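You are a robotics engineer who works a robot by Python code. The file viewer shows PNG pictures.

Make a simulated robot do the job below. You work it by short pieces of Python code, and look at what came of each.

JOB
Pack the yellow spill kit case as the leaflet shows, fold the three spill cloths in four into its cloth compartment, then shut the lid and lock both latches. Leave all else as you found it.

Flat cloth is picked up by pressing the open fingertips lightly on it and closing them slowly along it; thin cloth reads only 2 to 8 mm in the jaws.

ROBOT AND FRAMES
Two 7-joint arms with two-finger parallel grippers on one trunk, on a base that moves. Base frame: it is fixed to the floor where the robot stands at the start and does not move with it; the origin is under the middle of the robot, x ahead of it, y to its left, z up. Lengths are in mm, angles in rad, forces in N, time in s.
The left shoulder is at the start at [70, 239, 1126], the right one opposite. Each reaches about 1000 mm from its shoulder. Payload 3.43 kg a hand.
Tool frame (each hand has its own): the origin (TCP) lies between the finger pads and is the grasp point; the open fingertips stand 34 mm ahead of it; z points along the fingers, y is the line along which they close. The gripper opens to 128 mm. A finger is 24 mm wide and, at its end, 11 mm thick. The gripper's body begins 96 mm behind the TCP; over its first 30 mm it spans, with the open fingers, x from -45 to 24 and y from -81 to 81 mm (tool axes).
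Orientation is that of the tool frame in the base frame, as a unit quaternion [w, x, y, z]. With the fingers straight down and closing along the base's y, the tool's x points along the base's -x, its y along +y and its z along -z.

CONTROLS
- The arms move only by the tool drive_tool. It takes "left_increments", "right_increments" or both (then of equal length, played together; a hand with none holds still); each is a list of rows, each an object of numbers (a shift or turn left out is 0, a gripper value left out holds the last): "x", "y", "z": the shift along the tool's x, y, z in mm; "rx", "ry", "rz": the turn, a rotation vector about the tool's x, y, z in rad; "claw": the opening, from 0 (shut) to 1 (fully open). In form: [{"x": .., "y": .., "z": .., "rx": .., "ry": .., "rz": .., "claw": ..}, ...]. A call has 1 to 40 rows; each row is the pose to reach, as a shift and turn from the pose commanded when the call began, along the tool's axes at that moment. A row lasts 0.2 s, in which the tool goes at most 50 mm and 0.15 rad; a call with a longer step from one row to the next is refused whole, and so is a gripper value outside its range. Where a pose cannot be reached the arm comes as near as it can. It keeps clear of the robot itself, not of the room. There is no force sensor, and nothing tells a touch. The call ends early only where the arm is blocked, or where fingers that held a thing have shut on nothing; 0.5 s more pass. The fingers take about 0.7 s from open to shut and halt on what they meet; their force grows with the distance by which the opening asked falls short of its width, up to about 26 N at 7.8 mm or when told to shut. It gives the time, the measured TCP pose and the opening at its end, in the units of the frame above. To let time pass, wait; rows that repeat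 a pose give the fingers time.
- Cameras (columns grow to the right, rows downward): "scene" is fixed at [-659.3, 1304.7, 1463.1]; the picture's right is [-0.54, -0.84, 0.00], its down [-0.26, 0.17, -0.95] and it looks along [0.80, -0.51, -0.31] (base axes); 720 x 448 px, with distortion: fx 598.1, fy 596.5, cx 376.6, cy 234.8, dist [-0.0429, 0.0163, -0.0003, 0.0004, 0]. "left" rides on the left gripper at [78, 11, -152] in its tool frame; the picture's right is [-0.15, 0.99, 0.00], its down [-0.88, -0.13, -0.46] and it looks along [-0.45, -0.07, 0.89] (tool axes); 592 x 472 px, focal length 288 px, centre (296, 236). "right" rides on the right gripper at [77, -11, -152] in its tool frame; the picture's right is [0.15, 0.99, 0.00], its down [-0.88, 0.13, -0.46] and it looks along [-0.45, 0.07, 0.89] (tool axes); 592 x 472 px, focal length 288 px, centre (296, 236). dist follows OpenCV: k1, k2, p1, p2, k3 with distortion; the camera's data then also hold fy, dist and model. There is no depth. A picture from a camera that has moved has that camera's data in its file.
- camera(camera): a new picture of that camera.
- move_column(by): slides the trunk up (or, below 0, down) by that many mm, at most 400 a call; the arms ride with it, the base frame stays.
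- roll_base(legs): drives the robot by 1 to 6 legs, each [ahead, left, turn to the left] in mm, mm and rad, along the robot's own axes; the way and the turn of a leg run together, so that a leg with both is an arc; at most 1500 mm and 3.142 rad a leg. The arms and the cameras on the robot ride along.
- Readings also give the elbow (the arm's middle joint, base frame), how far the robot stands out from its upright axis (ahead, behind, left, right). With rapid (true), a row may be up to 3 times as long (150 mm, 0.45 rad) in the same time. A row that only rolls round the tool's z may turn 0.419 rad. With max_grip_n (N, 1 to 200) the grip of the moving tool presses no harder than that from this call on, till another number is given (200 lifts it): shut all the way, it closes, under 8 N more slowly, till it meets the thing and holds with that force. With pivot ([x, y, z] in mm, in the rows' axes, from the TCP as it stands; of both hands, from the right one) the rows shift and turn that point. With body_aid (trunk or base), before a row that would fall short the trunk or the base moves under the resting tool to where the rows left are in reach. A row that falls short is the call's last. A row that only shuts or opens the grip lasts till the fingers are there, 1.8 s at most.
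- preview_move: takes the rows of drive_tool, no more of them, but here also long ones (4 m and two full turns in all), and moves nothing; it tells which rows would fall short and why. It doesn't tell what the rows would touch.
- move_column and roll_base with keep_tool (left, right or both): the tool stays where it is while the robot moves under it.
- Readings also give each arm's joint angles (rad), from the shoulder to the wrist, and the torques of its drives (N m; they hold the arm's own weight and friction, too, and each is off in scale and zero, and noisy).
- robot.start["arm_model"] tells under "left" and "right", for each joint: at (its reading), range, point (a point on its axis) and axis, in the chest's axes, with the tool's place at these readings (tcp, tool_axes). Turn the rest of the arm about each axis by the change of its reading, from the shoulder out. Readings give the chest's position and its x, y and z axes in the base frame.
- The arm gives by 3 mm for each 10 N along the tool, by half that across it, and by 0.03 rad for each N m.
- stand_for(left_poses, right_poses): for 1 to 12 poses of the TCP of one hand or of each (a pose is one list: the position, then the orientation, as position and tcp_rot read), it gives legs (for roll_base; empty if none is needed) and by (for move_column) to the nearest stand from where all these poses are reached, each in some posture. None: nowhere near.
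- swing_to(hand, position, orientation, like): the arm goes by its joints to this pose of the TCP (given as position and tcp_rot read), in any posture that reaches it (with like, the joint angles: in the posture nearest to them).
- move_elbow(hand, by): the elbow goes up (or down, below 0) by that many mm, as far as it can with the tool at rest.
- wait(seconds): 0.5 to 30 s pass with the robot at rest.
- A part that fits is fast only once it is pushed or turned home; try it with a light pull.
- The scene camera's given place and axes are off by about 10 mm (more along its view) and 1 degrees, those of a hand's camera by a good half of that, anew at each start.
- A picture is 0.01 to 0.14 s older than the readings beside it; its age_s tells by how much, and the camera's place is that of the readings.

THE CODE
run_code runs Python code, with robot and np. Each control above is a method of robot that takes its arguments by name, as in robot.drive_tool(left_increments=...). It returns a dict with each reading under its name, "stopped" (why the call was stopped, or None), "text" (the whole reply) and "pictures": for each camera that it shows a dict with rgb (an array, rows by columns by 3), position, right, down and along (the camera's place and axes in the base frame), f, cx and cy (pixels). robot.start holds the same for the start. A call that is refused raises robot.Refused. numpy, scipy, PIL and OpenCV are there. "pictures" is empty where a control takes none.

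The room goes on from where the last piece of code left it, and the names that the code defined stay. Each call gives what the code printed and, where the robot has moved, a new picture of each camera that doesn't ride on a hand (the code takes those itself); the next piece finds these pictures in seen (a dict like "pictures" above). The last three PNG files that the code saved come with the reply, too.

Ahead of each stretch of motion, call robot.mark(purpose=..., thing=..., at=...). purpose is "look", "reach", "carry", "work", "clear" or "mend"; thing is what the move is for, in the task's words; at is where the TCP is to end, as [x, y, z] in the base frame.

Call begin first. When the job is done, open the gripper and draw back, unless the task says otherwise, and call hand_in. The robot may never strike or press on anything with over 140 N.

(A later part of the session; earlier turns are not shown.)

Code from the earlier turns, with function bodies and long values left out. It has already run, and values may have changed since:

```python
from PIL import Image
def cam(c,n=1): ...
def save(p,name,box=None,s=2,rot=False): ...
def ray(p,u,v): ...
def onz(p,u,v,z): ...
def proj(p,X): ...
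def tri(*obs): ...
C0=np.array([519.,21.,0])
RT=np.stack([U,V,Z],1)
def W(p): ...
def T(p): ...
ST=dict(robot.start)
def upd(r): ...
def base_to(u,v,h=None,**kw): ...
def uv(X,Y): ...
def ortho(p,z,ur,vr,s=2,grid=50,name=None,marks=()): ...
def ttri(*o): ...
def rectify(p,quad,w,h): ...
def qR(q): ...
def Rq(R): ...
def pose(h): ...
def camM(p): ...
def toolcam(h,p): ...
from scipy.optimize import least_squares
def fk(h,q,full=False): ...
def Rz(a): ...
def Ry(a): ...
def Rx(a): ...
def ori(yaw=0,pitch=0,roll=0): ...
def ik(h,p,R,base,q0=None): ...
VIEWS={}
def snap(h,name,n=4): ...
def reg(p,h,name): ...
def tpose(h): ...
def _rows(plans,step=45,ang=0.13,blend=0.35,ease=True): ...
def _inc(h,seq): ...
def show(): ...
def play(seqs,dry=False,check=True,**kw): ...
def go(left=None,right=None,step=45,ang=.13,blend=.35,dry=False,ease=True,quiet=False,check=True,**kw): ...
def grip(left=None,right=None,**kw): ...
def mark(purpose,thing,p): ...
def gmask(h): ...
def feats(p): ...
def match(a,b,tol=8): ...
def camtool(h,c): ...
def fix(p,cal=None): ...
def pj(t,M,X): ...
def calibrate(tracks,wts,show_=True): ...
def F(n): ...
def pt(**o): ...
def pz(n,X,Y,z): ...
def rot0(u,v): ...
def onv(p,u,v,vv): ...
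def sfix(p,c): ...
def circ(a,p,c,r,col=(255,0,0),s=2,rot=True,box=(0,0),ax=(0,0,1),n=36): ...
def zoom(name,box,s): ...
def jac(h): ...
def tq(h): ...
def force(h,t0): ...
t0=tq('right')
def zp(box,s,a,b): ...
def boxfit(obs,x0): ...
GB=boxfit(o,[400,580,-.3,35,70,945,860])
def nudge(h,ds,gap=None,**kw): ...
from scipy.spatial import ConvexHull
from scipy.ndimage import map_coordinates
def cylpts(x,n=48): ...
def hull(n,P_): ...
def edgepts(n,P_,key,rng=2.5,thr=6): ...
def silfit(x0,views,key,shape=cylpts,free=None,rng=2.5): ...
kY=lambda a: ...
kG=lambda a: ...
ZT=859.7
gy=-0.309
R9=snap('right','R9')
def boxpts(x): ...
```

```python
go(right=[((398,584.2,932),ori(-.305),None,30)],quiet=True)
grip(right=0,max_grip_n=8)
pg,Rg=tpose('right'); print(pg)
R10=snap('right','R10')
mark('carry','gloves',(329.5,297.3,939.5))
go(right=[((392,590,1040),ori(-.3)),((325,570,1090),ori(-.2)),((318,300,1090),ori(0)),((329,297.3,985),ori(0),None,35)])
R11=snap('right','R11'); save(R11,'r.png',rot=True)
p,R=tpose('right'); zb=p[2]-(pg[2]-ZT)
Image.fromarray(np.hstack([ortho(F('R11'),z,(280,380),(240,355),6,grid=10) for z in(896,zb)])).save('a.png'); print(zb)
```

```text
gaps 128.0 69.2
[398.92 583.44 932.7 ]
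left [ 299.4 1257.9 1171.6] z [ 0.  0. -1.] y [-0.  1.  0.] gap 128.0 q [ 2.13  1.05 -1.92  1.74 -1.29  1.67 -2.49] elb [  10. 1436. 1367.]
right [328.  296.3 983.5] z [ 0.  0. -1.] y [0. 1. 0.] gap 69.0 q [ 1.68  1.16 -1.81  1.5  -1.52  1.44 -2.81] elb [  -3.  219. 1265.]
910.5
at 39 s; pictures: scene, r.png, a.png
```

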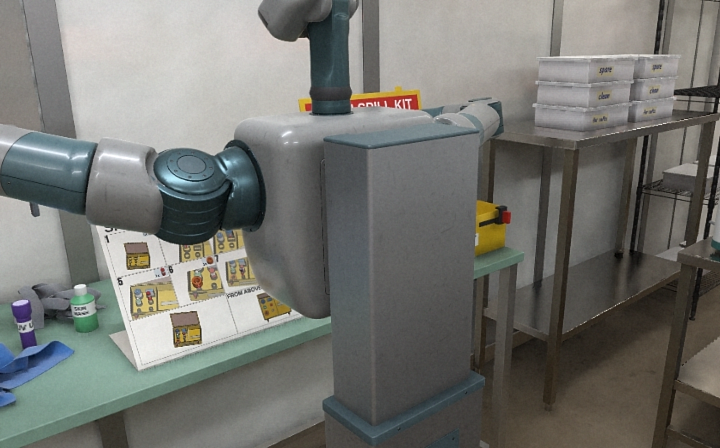

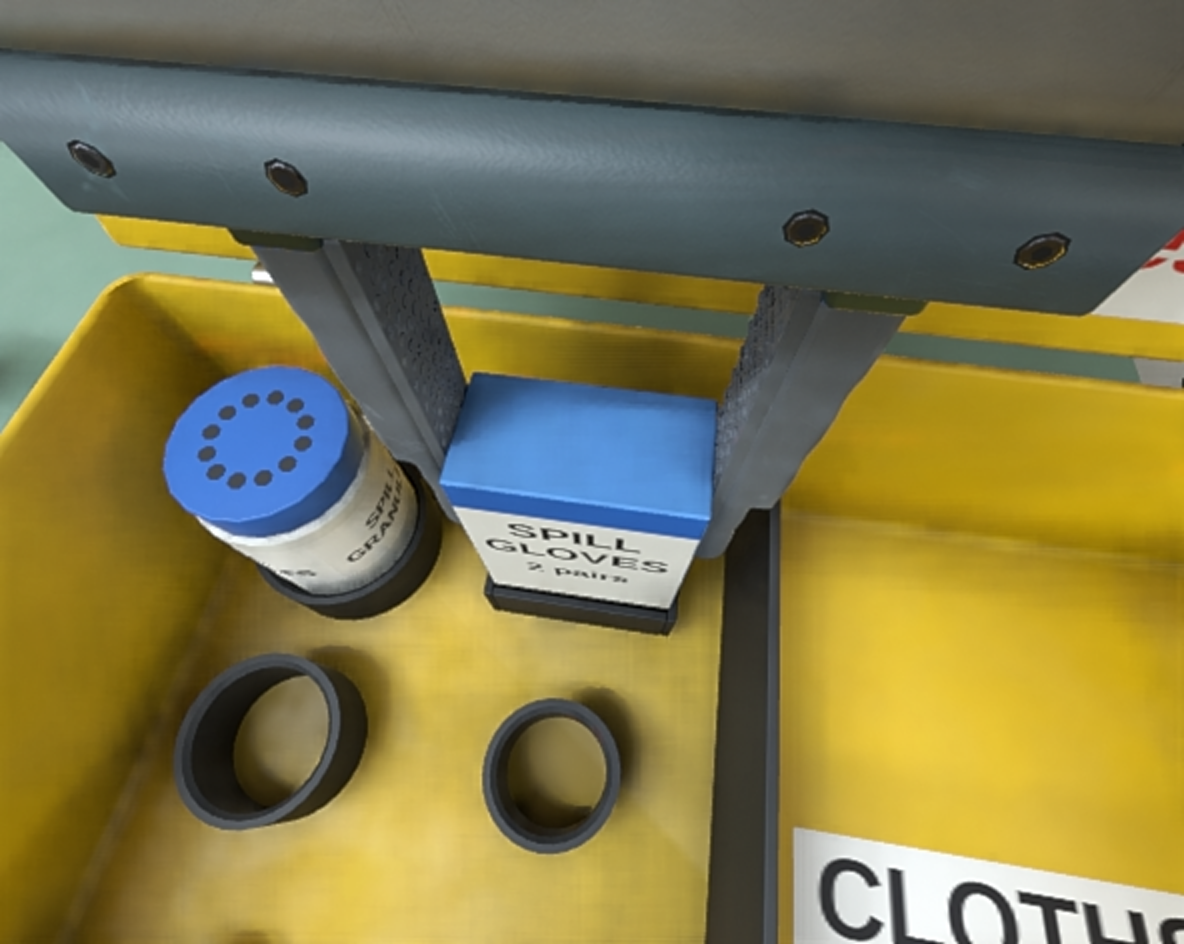

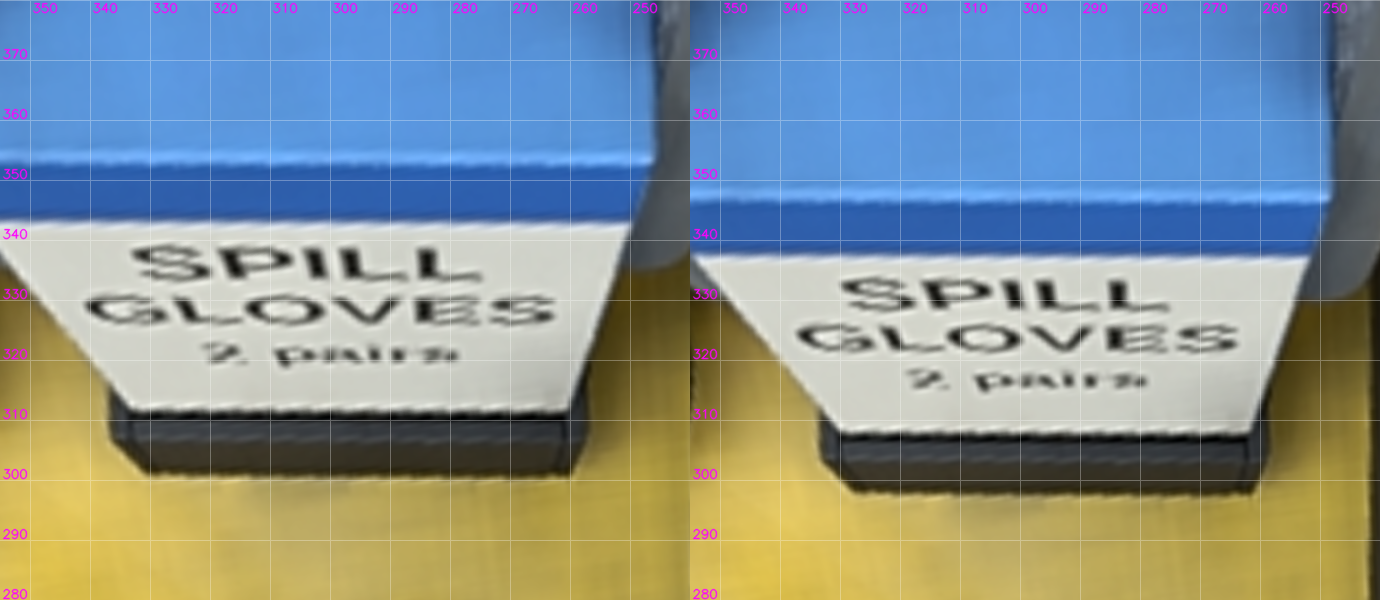

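```python
print(pz('R11',442,483,998),pz('R11',710,519,998),pz('R11',472,374,998),pz('R11',716,400,998), tpose('right')[1][:,2].round(4).tolist())
t0=tq('right')
go(right=[((331.5,297.5,974),ori(0),None,10),((331.5,297.5,955),ori(0),None,10),((331.2,297.5,939),ori(0),None,10)],blend=0); print(force('right',t0))
R12=snap('right','R12'); save(R12,'r.png',rot=True)
```

```text
[309.3 329.9 998. ] [309.1 261.6 998. ] [343.7 330.4 998. ] [344.6 261.9 998. ] [0.0001, 0.002, -1.0]
left [ 299.  1258.5 1171.4] z [ 0. -0. -1.] y [-0.  1. -0.] gap 128.0 q [ 2.13  1.05 -1.92  1.74 -1.29  1.66 -2.49] elb [  10. 1436. 1368.]
right [331.9 298.8 942. ] z [ 0.    0.01 -1.  ] y [0.   1.   0.01] gap 69.3 q [ 1.62  1.14 -1.84  1.48 -1.52  1.34 -2.82] elb [   6.  223. 1253.]
[-2.4 -1.4 -5. ]
at 40 s; pictures: scene, r.png
```

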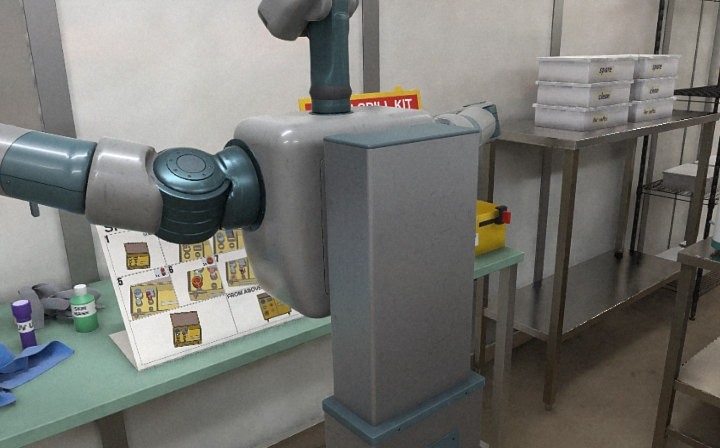

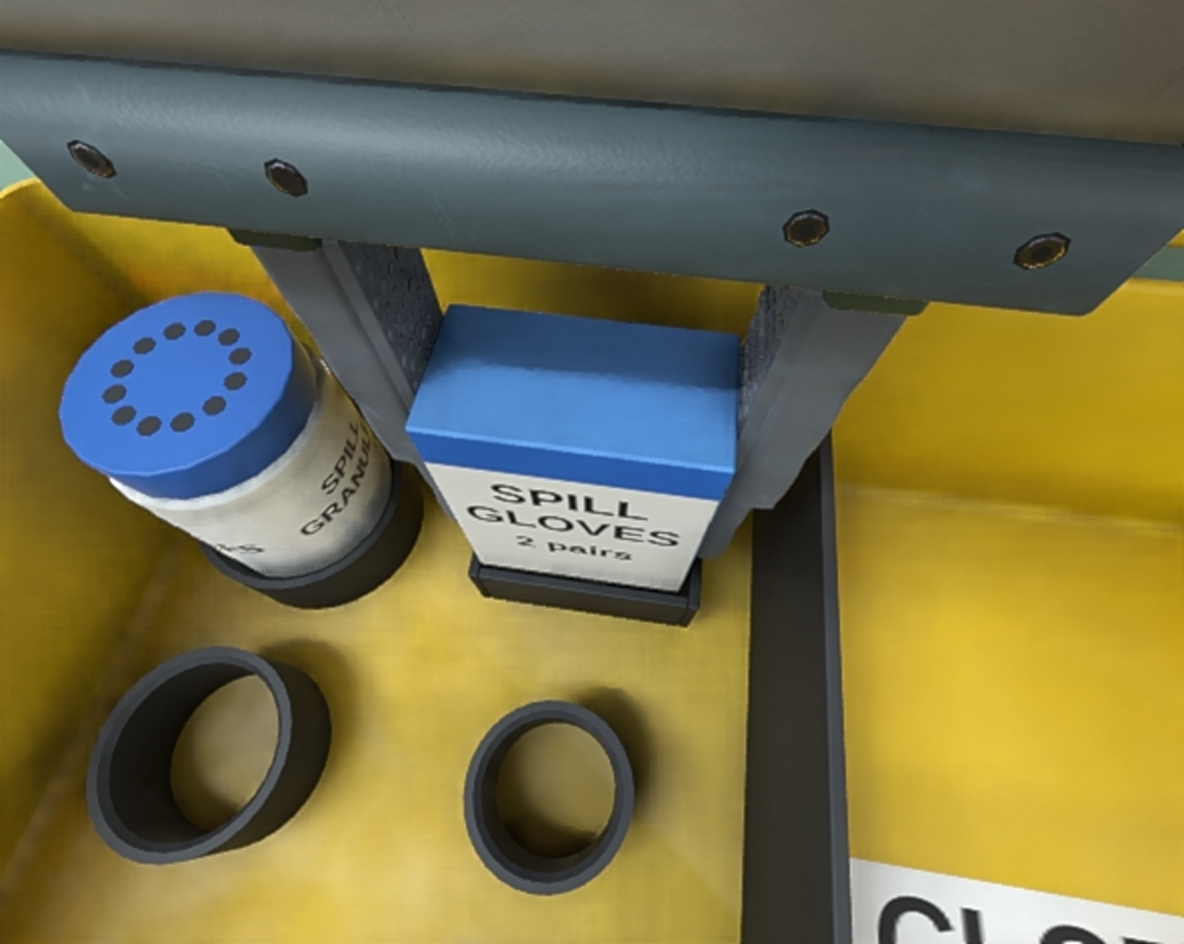

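```python
for z in(975,980,985,990):
    c=[pz('R12',*q,z) for q in((407,428),(735,472),(452,306),(740,336))]; print(z,*c,np.linalg.norm(c[0]-c[1]).round(1),np.linalg.norm(c[2]-c[3]).round(1))
for z in (896,):
    print([pz('R12',*q,z) for q in((482,565),(681,591),(469,573),(699,606))])
Image.fromarray(np.vstack([zoom('R12',(200,230,380,330),7),zoom('R11',(200,230,380,330),7)])).save('a.png')
```

```text
975 [317.8 337.3 975. ] [316.9 262.  975. ] [355.4 336.4 975. ] [355.4 262.  975. ] 75.3 74.4
980 [315.1 334.9 980. ] [314.2 263.  980. ] [351. 334. 980.] [351.1 263.  980. ] 71.9 71.0
985 [312.4 332.5 985. ] [311.5 263.9 985. ] [346.6 331.7 985. ] [346.7 263.9 985. ] 68.6 67.8
990 [309.6 330.2 990. ] [308.8 264.9 990. ] [342.2 329.4 990. ] [342.3 264.9 990. ] 65.3 64.5
[array([310.8, 332.5, 896. ]), array([311.5, 263.5, 896. ]), array([307.4, 336.3, 896. ]), array([307.3, 257.2, 896. ])]
at 40 s; pictures: a.png
```

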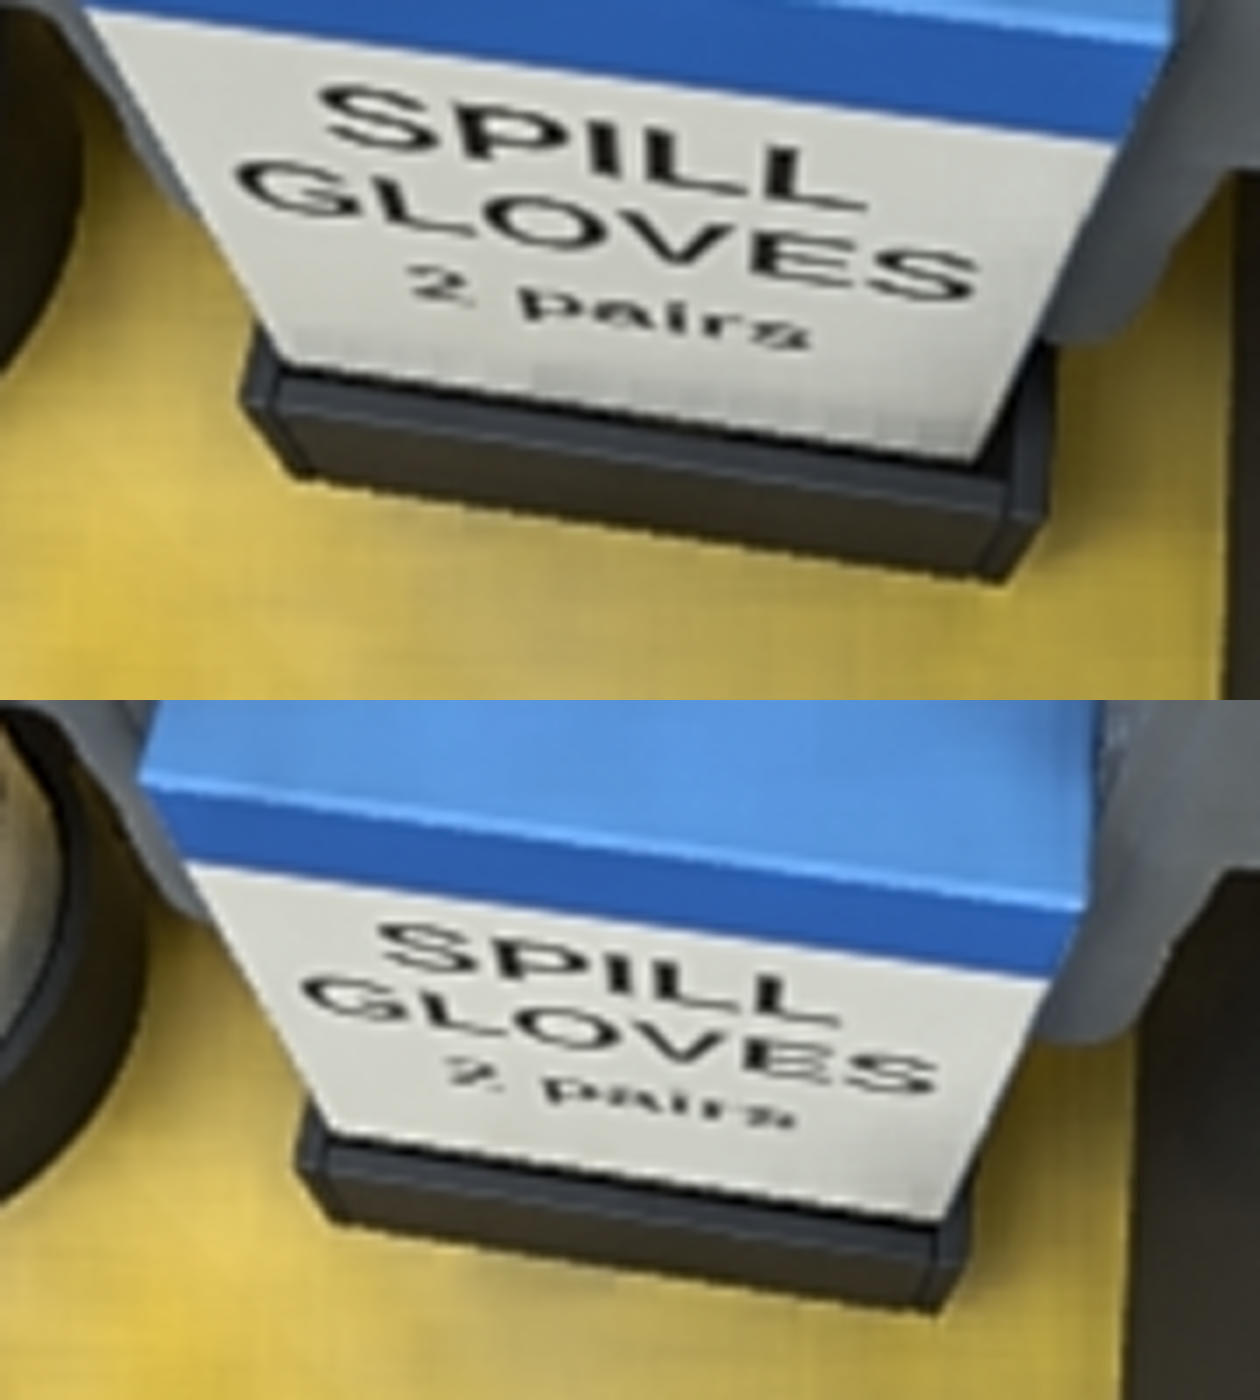

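```python
mark('mend','gloves',(331.5,296.5,933))
nudge('right',[(0,-0.3,4.5),(0,-1.0,4.5)])
R13=snap('right','R13'); print(tpose('right')[1][:,2].round(4).tolist())
Image.fromarray(zoom('R13',(200,230,380,330),7)).save('a.png')
```

```text
right [331.  298.1 944.1] 69.1
[0.0001, 0.002, -1.0]
at 41 s; pictures: scene, a.png
```

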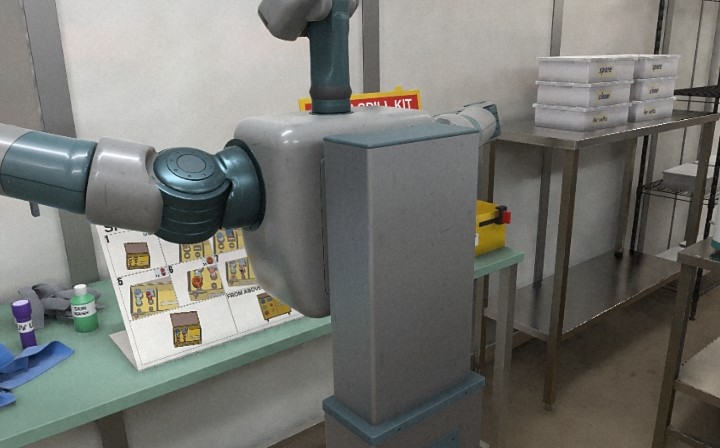

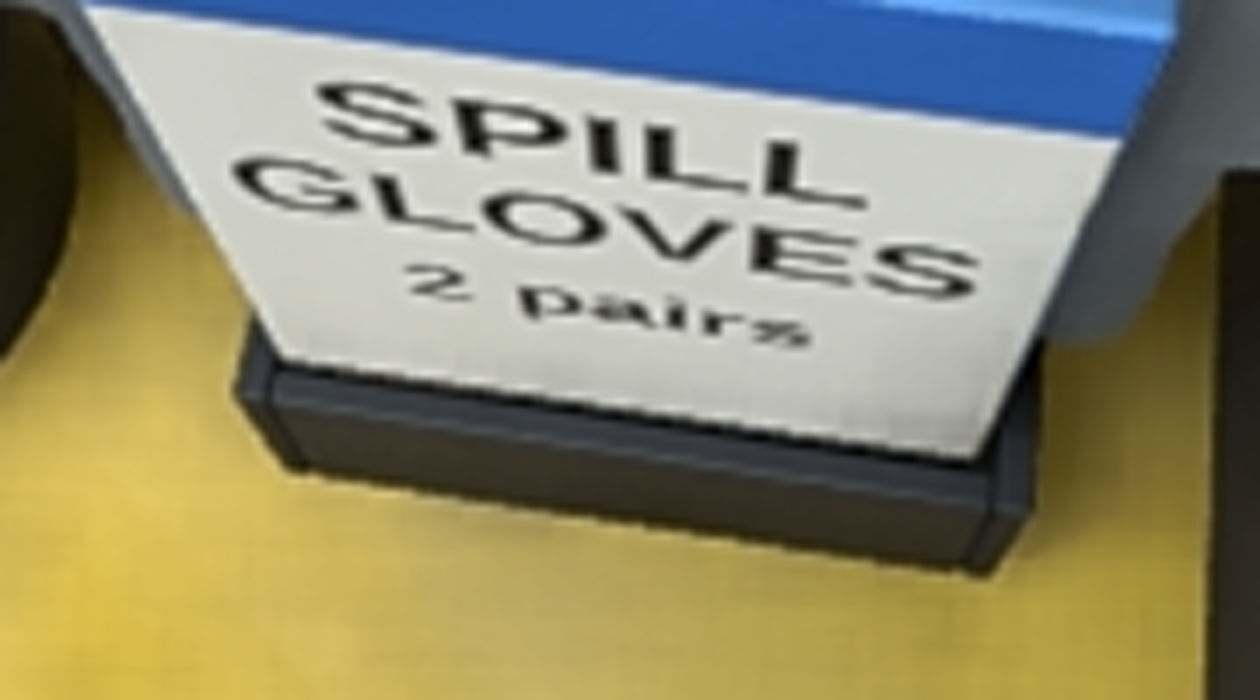

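```python
t0=tq('right')
nudge('right',[(0.4,-0.6,0),(0.4,-0.6,-3),(0.4,-0.6,-7),(0.4,-0.6,-10.5)]); print(force('right',t0))
R14=snap('right','R14')
Image.fromarray(zoom('R14',(170,130,410,330),5)).save('a.png')
```

```text
right [331.5 296.5 934.3] 69.1
[ 1.5 -0.6 -0.8]
at 42 s; pictures: scene, a.png
```

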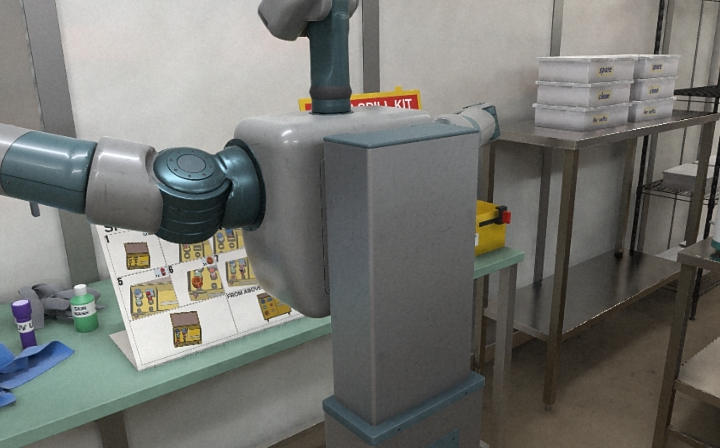

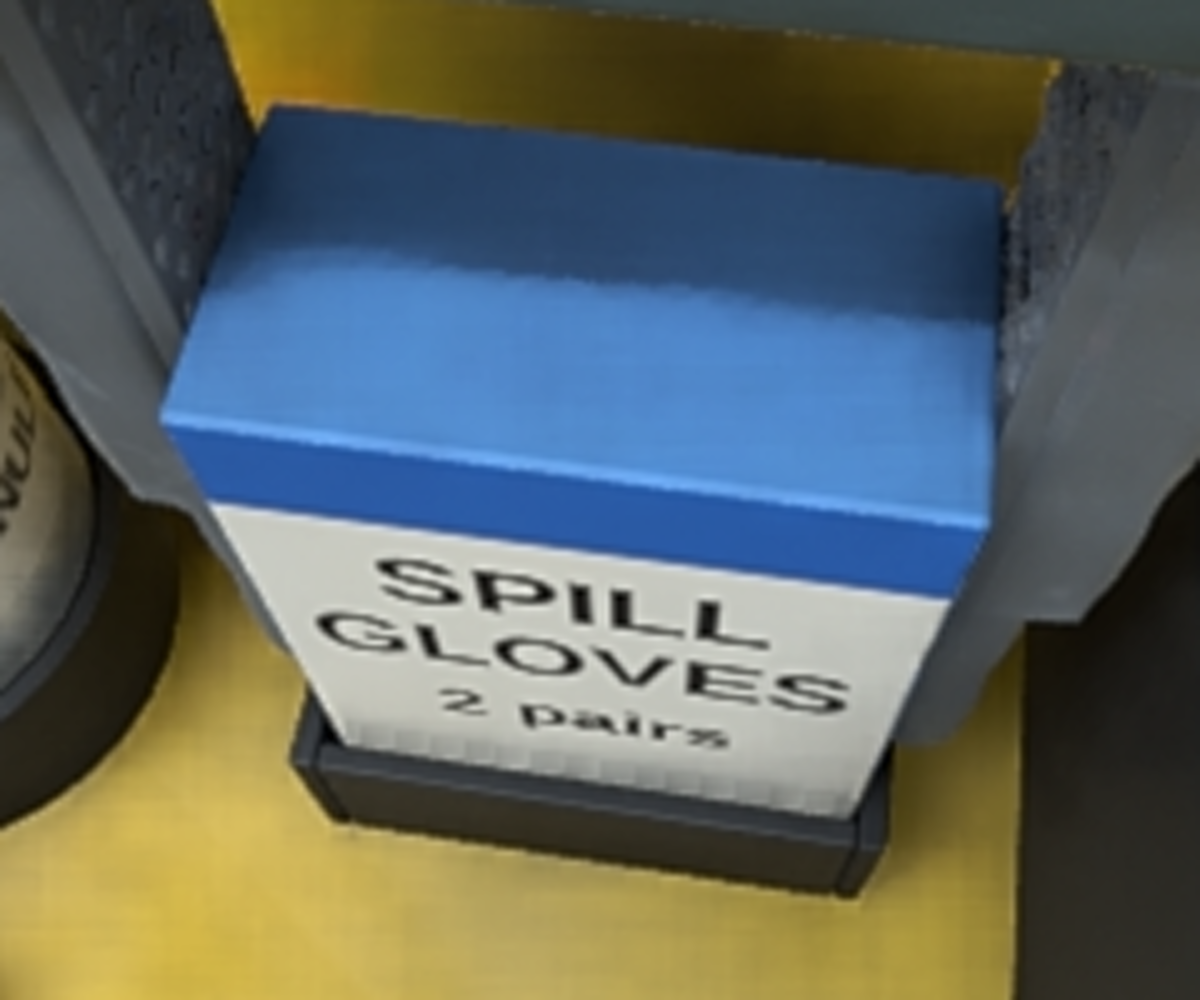

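```python
mark('clear','gloves',(331,297,1040))
grip(right=74)
R15=snap('right','R15')
Image.fromarray(zoom('R15',(170,130,410,330),5)).save('a.png')
kw=lambda a:-(a[...,0]+a[...,2]-2*a[...,1])
for n in('L2','L3','R2','R3'): pass
Image.fromarray(np.hstack([zoom('L3',(350,250,420,320),8),zoom('R3',(20,325,145,425),5.6)])).save('b.png')
```

```text
gaps 128.0 74.1
at 43 s; pictures: scene, a.png, b.png
```

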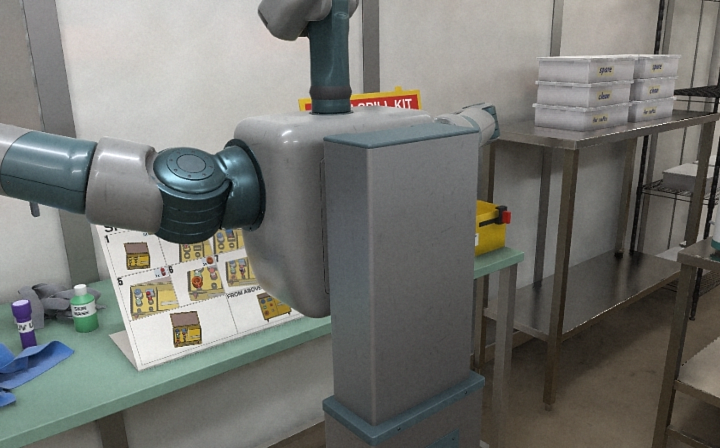

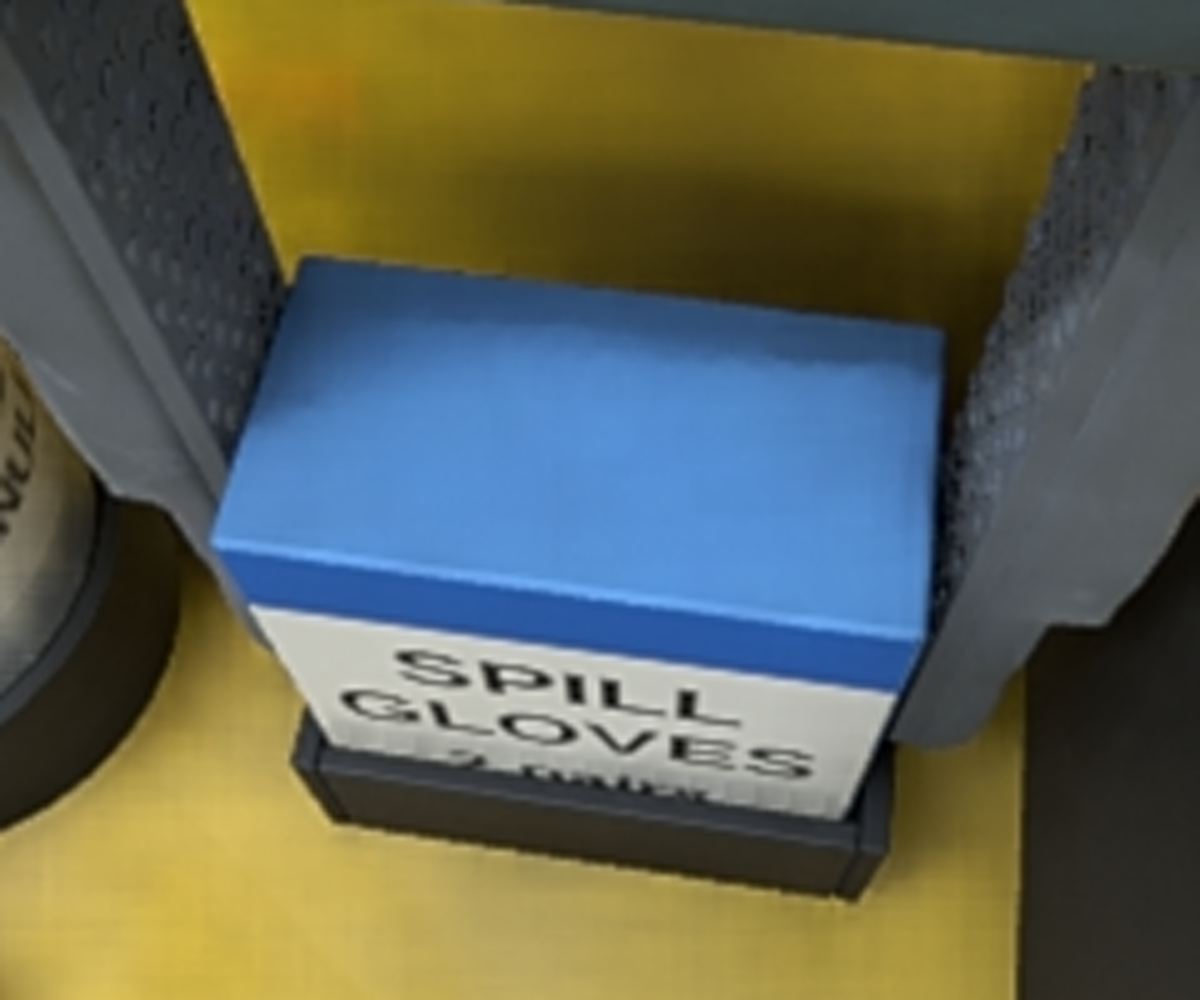

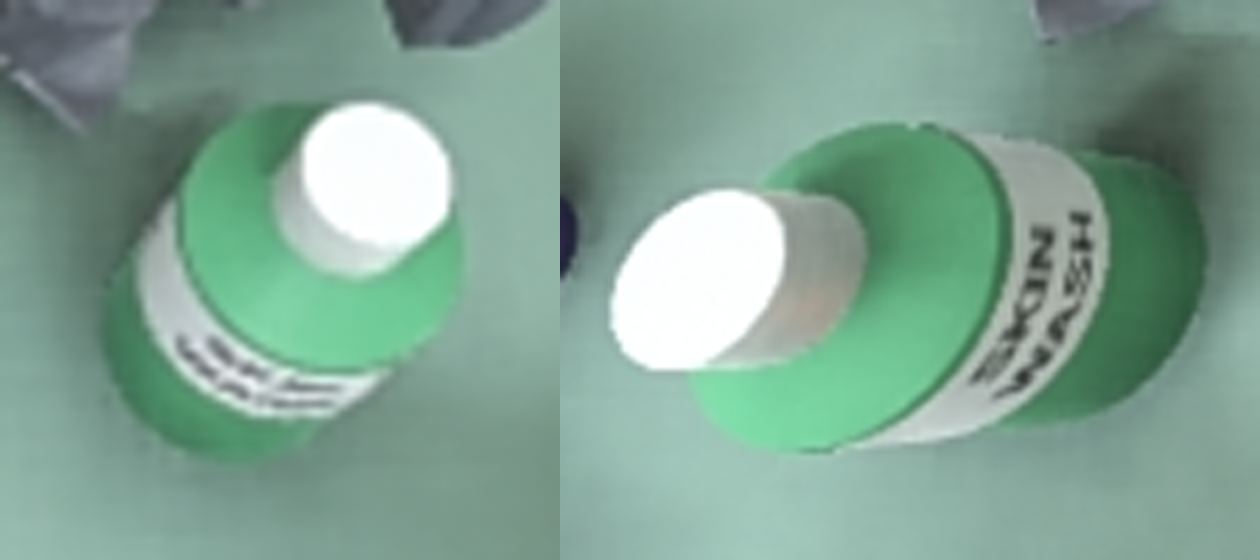

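```python
c=[T(onz(F('R15'),*zp((170,130),5,*q),954.5)) for q in((212,540),(925,633))]; print('carton width at seated height',np.linalg.norm(c[0]-c[1]).round(1))
tg=dict(wash=('left',(332,1125,930),ori(-.4)),hW=('left',(242,407,937),ori(-.6)),hWup=('left',(242,407,1080),ori(-.6)),torch=('left',(320,1242,935),ori()),hT=('left',(162,297,942),ori(-.7)),hTup=('left',(162,297,1080),ori(-.7)),
 bags=('right',(373,672,940),ori()),hB=('right',(247,297,947),ori()),tape=('right',(423,828,897),ori(.3)),peg=('right',(155,405,920),ori(0)),tapeL=('left',(423,828,897),ori(-.3)),pegL=('left',(155,405,920),ori(-.6)))
for b in [(-270,600,1250,0),(-270,560,1250,0),(-270,650,1250,-.2)]:
    print(b)
    for n,(h,p,R) in tg.items(): print('  ',n,*ik(h,p,R,b))
```

```text
carton width at seated height 69.9
(-270, 600, 1250, 0)
   wash [ 1.77  1.11 -2.11  1.62 -1.57  1.21 -2.97] 35.6 0.03 [  17. 1209. 1279.]
   hW [ 1.53 -0.16 -1.74  1.44 -1.58  1.4  -2.14] 0.0 0.24 [ 219.  740. 1230.]
   hWup [ 1.82 -0.15 -1.7   1.44 -1.3   1.44 -2.18] 0.0 0.25 [ 208.  742. 1352.]
   torch [ 1.54  1.22 -1.76  1.34 -1.57  1.35 -2.97] 21.1 0.03 [ -20. 1229. 1240.]
   hT [ 1.37 -0.37 -1.57  1.35 -1.77  1.57 -2.12] 14.2 0.03 [ 181.  653. 1174.]
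   hTup [ 1.75 -0.37 -1.57  1.36 -1.4   1.51 -2.12] 14.2 0.03 [ 183.  653. 1320.]
   bags [ 1.55  0.05 -1.75  1.28 -1.54  1.39 -1.91] 0.0 0.45 [ 231.  371. 1235.]
   hB [ 1.55  0.99 -1.75  2.07 -1.67  1.41 -2.06] 0.0 0.45 [  63.   19. 1241.]
   tape [ 1.38 -0.37 -1.57  0.58 -1.73  1.4  -2.48] 28.2 0.03 [ 182.  546. 1177.]
   peg [ 1.48  0.8  -1.79  2.34 -1.81  1.42 -1.58] 0.0 0.17 [ 120.   74. 1215.]
   tapeL [ 1.5   0.57 -1.78  1.39 -1.58  1.32 -2.62] 0.0 0.38 [ 177. 1044. 1218.]
   pegL [ 1.49 -0.17 -1.75  1.66 -1.67  1.41 -1.89] 0.0 0.23 [ 216.  733. 1212.]
(-270, 560, 1250, 0)
   wash [ 1.88  1.12 -2.27  1.61 -1.57  1.14 -2.97] 54.0 0.03 [   8. 1173. 1295.]
   hW [ 1.56 -0.07 -1.77  1.56 -1.58  1.37 -2.12] 0.0 0.33 [ 227.  738. 1240.]
   hWup [ 1.84 -0.06 -1.72  1.56 -1.29  1.41 -2.16] 0.0 0.34 [ 213.  741. 1361.]
   torch [ 1.61  1.23 -1.87  1.31 -1.57  1.3  -2.97] 42.0 0.03 [ -26. 1192. 1249.]
   hT [ 1.48 -0.32 -1.69  1.44 -1.64  1.47 -2.07] 0.0 0.08 [ 196.  632. 1213.]
   hTup [ 1.82 -0.32 -1.64  1.44 -1.31  1.45 -2.1 ] 0.0 0.08 [ 186.  633. 1347.]
   bags [ 1.53 -0.05 -1.74  1.17 -1.54  1.41 -1.92] 0.0 0.36 [ 228.  372. 1230.]
   hB [ 1.56  0.91 -1.76  2.08 -1.67  1.41 -1.96] 0.0 0.44 [  91.    3. 1242.]
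   tape [ 1.37 -0.37 -1.57  0.64 -1.75  1.36 -2.42] 52.8 0.03 [ 182.  506. 1176.]
   peg [ 1.49  0.69 -1.8   2.32 -1.8   1.41 -1.49] 0.0 0.2 [ 151.   72. 1216.]
   tapeL [ 1.5   0.64 -1.78  1.39 -1.58  1.31 -2.69] 0.0 0.32 [ 164. 1028. 1219.]
   pegL [ 1.52 -0.09 -1.78  1.78 -1.66  1.38 -1.86] 0.0 0.31 [ 225.  729. 1223.]
(-270, 650, 1250, -0.2)
   wash [ 1.92  1.37 -2.22  1.74 -1.58  1.26 -2.97] 9.3 0.03 [  37. 1255. 1270.]
   hW [ 1.56 -0.04 -1.78  1.48 -1.56  1.37 -2.03] 0.0 0.36 [ 256.  738. 1241.]
   hWup [ 1.84 -0.03 -1.75  1.48 -1.28  1.42 -2.07] 0.0 0.37 [ 243.  743. 1359.]
   torch [ 1.51  1.5  -1.73  1.5  -1.56  1.36 -2.94] 0.0 0.06 [  -9. 1275. 1242.]
   hT [ 1.49 -0.32 -1.68  1.27 -1.62  1.46 -2.05] 0.0 0.09 [ 203.  631. 1216.]
   hTup [ 1.79 -0.31 -1.66  1.27 -1.32  1.48 -2.08] 0.0 0.09 [ 195.  633. 1337.]
   bags [ 1.52 -0.12 -1.72  1.14 -1.55  1.42 -2.08] 0.0 0.28 [ 181.  398. 1226.]
   hB [ 1.57  0.79 -1.76  1.88 -1.63  1.39 -2.25] 0.0 0.62 [  14.   60. 1245.]
   tape [ 1.36 -0.37 -1.57  0.8  -1.78  1.37 -2.46] 61.5 0.03 [ 160.  507. 1170.]
   peg [ 1.51  0.68 -1.79  2.2  -1.76  1.39 -1.8 ] 0.0 0.31 [  49.   91. 1221.]
   tapeL [ 1.5   0.79 -1.79  1.58 -1.62  1.31 -2.44] 0.0 0.56 [ 219. 1083. 1222.]
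   pegL [ 1.52 -0.08 -1.78  1.67 -1.64  1.37 -1.78] 0.0 0.33 [ 250.  722. 1224.]
at 43 s; pictures: none, as the robot has not moved
```

```python
print(ik('left',(332,1125,930),ori(-.15),(-270,838,1250)))
mark('reach','skin wash and bags',(332,1125,930))
go(left=[((305,1240,1160),ori(-.03),120),((330,1150,1090),ori(-.12),90),((332,1125,1015),ori(-.15),78,35)],
   right=[((330,297,1045),ori(),74),((335,610,1045),ori(),72),((373,672.4,1015),ori(),68,35)])
L4=snap('left','L4'); R16=snap('right','R16')
for n in ('L4',): VIEWS[n]['cx']=295.5; VIEWS[n]['cy']=235.5
print(VIEWS['R16']['cx'],VIEWS['R3']['cx'])
save(L4,'l.png',rot=True)
Image.fromarray(np.hstack([ortho(F('L4'),957,(280,390),(1070,1180),6,grid=10),ortho(F('R16'),958,(320,430),(620,730),6,grid=10)])).save('a.png')
```

```text
(array([ 1.56,  0.83, -1.8 ,  1.77, -1.62,  1.35, -2.35]), 0.0, 0.66, array([ 114., 1372., 1243.]))
left [ 331.9 1126.  1014.8] z [-0.  0. -1.] y [ 0.15  0.99 -0.  ] gap 76.9 q [ 1.86  0.82 -1.98  1.81 -1.42  1.34 -2.36] elb [ 106. 1370. 1327.]
right [ 371.   672.9 1013.3] z [ 0.   -0.01 -1.  ] y [-0.    1.   -0.01] gap 67.1 q [ 1.71  0.56 -1.77  1.66 -1.48  1.44 -2.08] elb [ 175.  397. 1295.]
296.0 295.5
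at 47 s; pictures: scene, l.png, a.png
```

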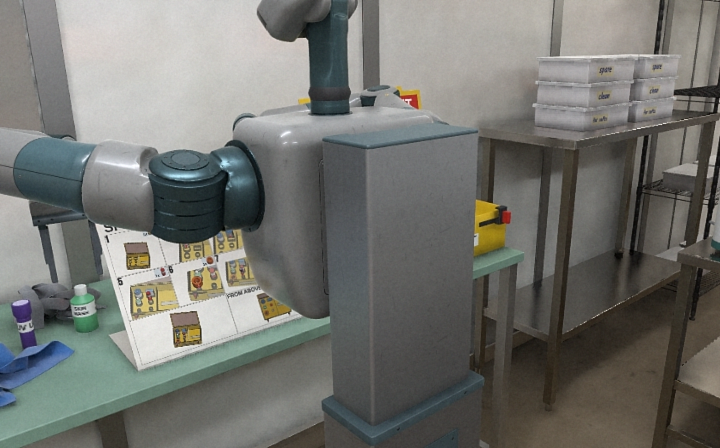

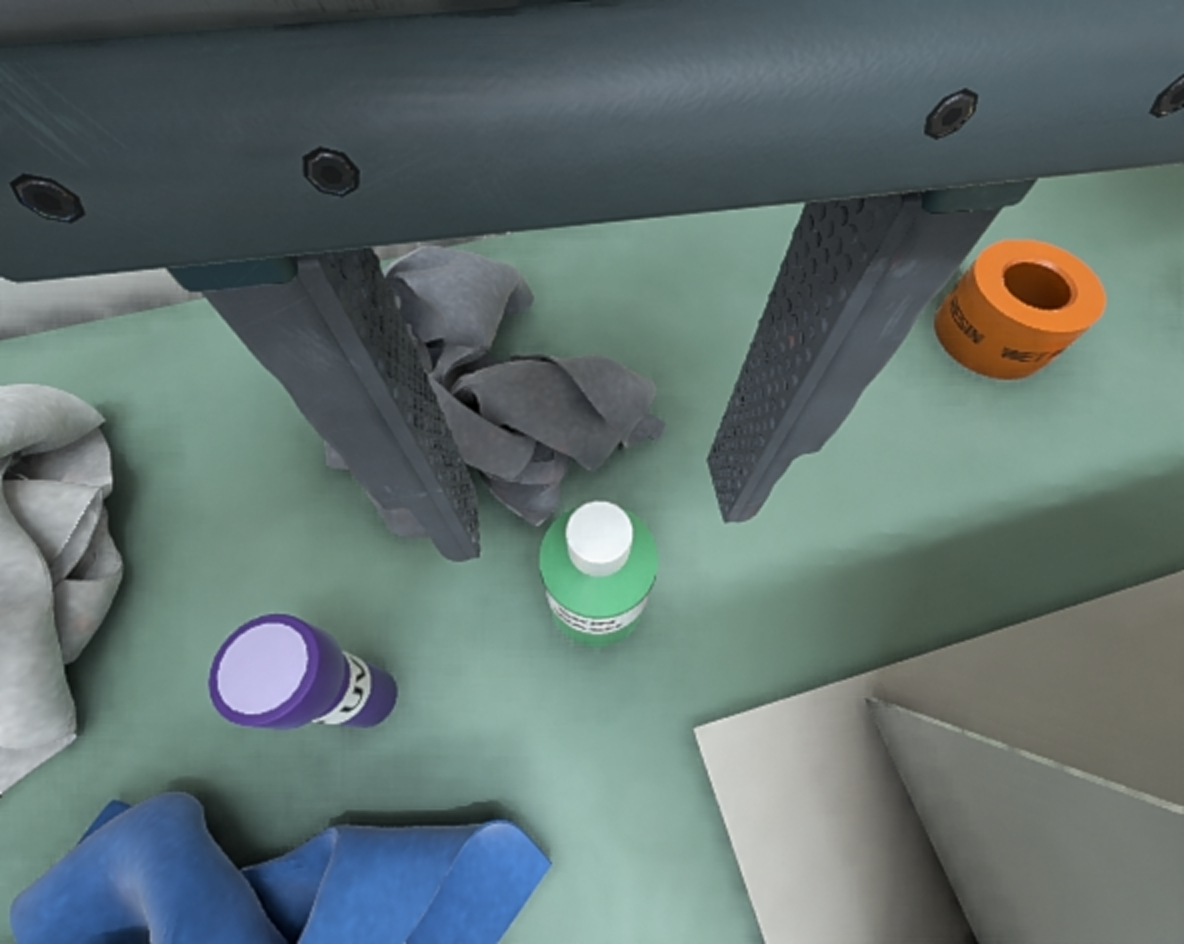

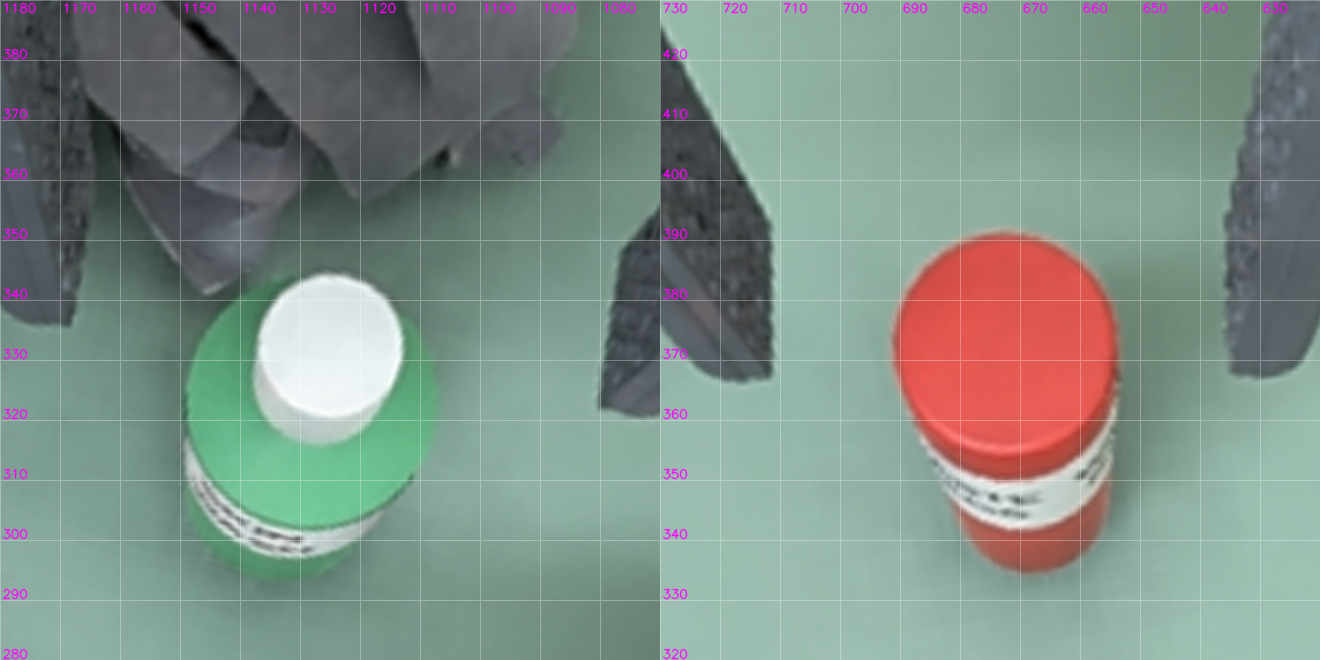

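```python
_snap=snap
def snap(h,name,n=4):
    p=_snap(h,name,n); p['cx']=295.5; p['cy']=235.5; return p
for p in VIEWS.values(): p['cx']=295.5; p['cy']=235.5
go(left=[((332.3,1125,931),ori(-.15),72,30)],right=[((373,672.4,940),ori(),62,30)],quiet=True)
grip(left=0,right=0,max_grip_n=14)
show(); GW=tpose('left'); GBG=tpose('right')
L5=snap('left','L5'); R17=snap('right','R17')
mark('carry','skin wash',(242,407,938))
go(left=[((335,1125,1030),ori(-.15)),((335,1050,1130),ori(-.15)),((320,900,1130),ori(-.15))],right=[((373,672,1030),ori()),((330,600,1120),ori()),((230,440,1120),ori())])
Image.fromarray(np.hstack([zoom('L5',(190,130,400,370),3),zoom('R17',(190,130,400,370),3)])).save('a.png')
```

```text
gaps 46.8 37.4
left [ 333.  1126.2  930. ] z [-0.  0. -1.] y [ 0.15  0.99 -0.  ] gap 46.8 q [ 1.72  0.8  -2.01  1.78 -1.54  1.22 -2.34] elb [ 119. 1366. 1283.]
right [372.3 671.5 940.1] z [ 0.    0.01 -1.  ] y [-0.    1.    0.01] gap 37.4 q [ 1.61  0.56 -1.82  1.63 -1.56  1.33 -2.08] elb [ 179.  399. 1256.]
left [ 318.7  899.2 1130.1] z [ 0.  0. -1.] y [0.14 0.99 0.  ] gap 46.8 q [ 1.98  0.38 -1.83  1.71 -1.22  1.42 -2.03] elb [ 179. 1209. 1407.]
right [ 229.1  442.  1120.8] z [-0.   -0.01 -1.  ] y [ 0.01  1.   -0.01] gap 37.4 q [ 1.93  1.18 -1.71  2.03 -1.37  1.69 -2.29] elb [ -21.  215. 1314.]
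at 54 s; pictures: scene, a.png
```

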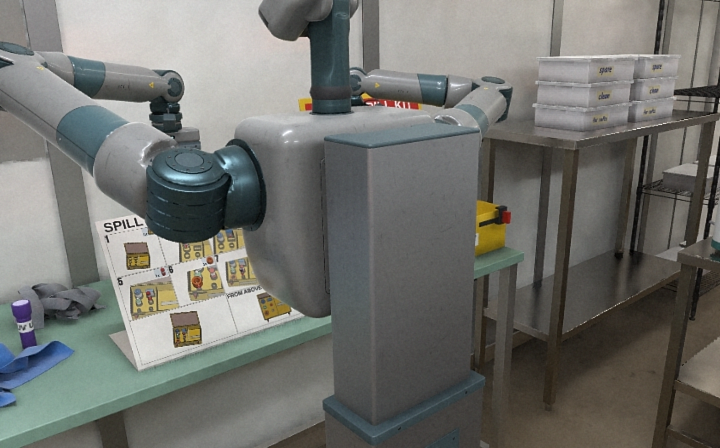

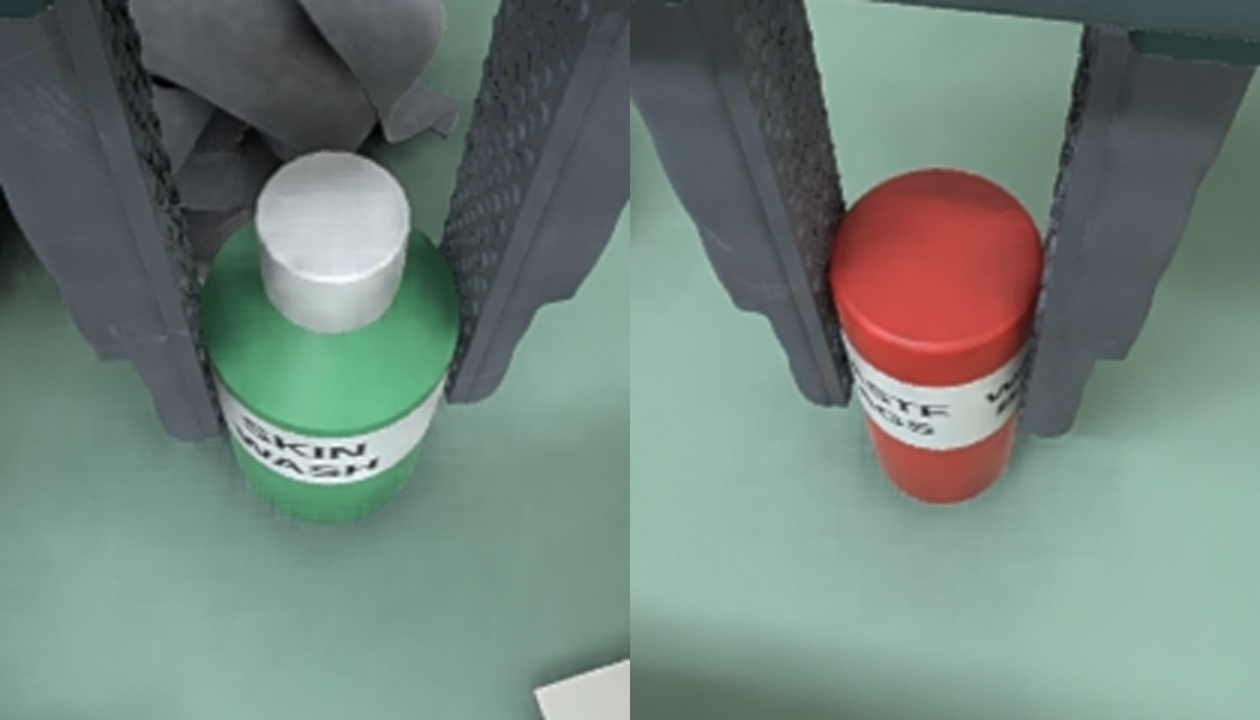

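```python
base_to(-270,540,0.121)
L6=snap('left','L6'); R18=snap('right','R18')
go(left=[((270,470,1085),ori(-.4)),((242,407.5,1070),ori(-.5)),((242,407.5,972),ori(-.5),None,35)])
L7=snap('left','L7'); R19=snap('right','R19')
save(L7,'l.png',rot=True); save(R19,'r.png',rot=True)
p,R=tpose('left'); zb=p[2]-(GW[0][2]-ZT); print(zb)
Image.fromarray(np.hstack([ortho(F('L7'),z,(190,290),(355,465),6,grid=10) for z in(896,zb)])).save('a.png')
```

```text
base [-264.85  530.23    0.  ] 0.124
left [241.6 409.4 971.9] z [ 0. -0. -1.] y [ 0.48  0.88 -0.  ] gap 46.8 q [ 1.75 -0.02 -1.89  1.66 -1.42  1.23 -2.01] elb [ 222.  733. 1317.]
right [ 230.3  138.3 1120.6] z [-0. -0. -1.] y [ 0.  1. -0.] gap 37.4 q [ 1.93  1.18 -1.71  2.03 -1.37  1.69 -2.28] elb [ -18.  -88. 1315.]
901.6
at 59 s; pictures: scene, l.png, r.png, a.png
```

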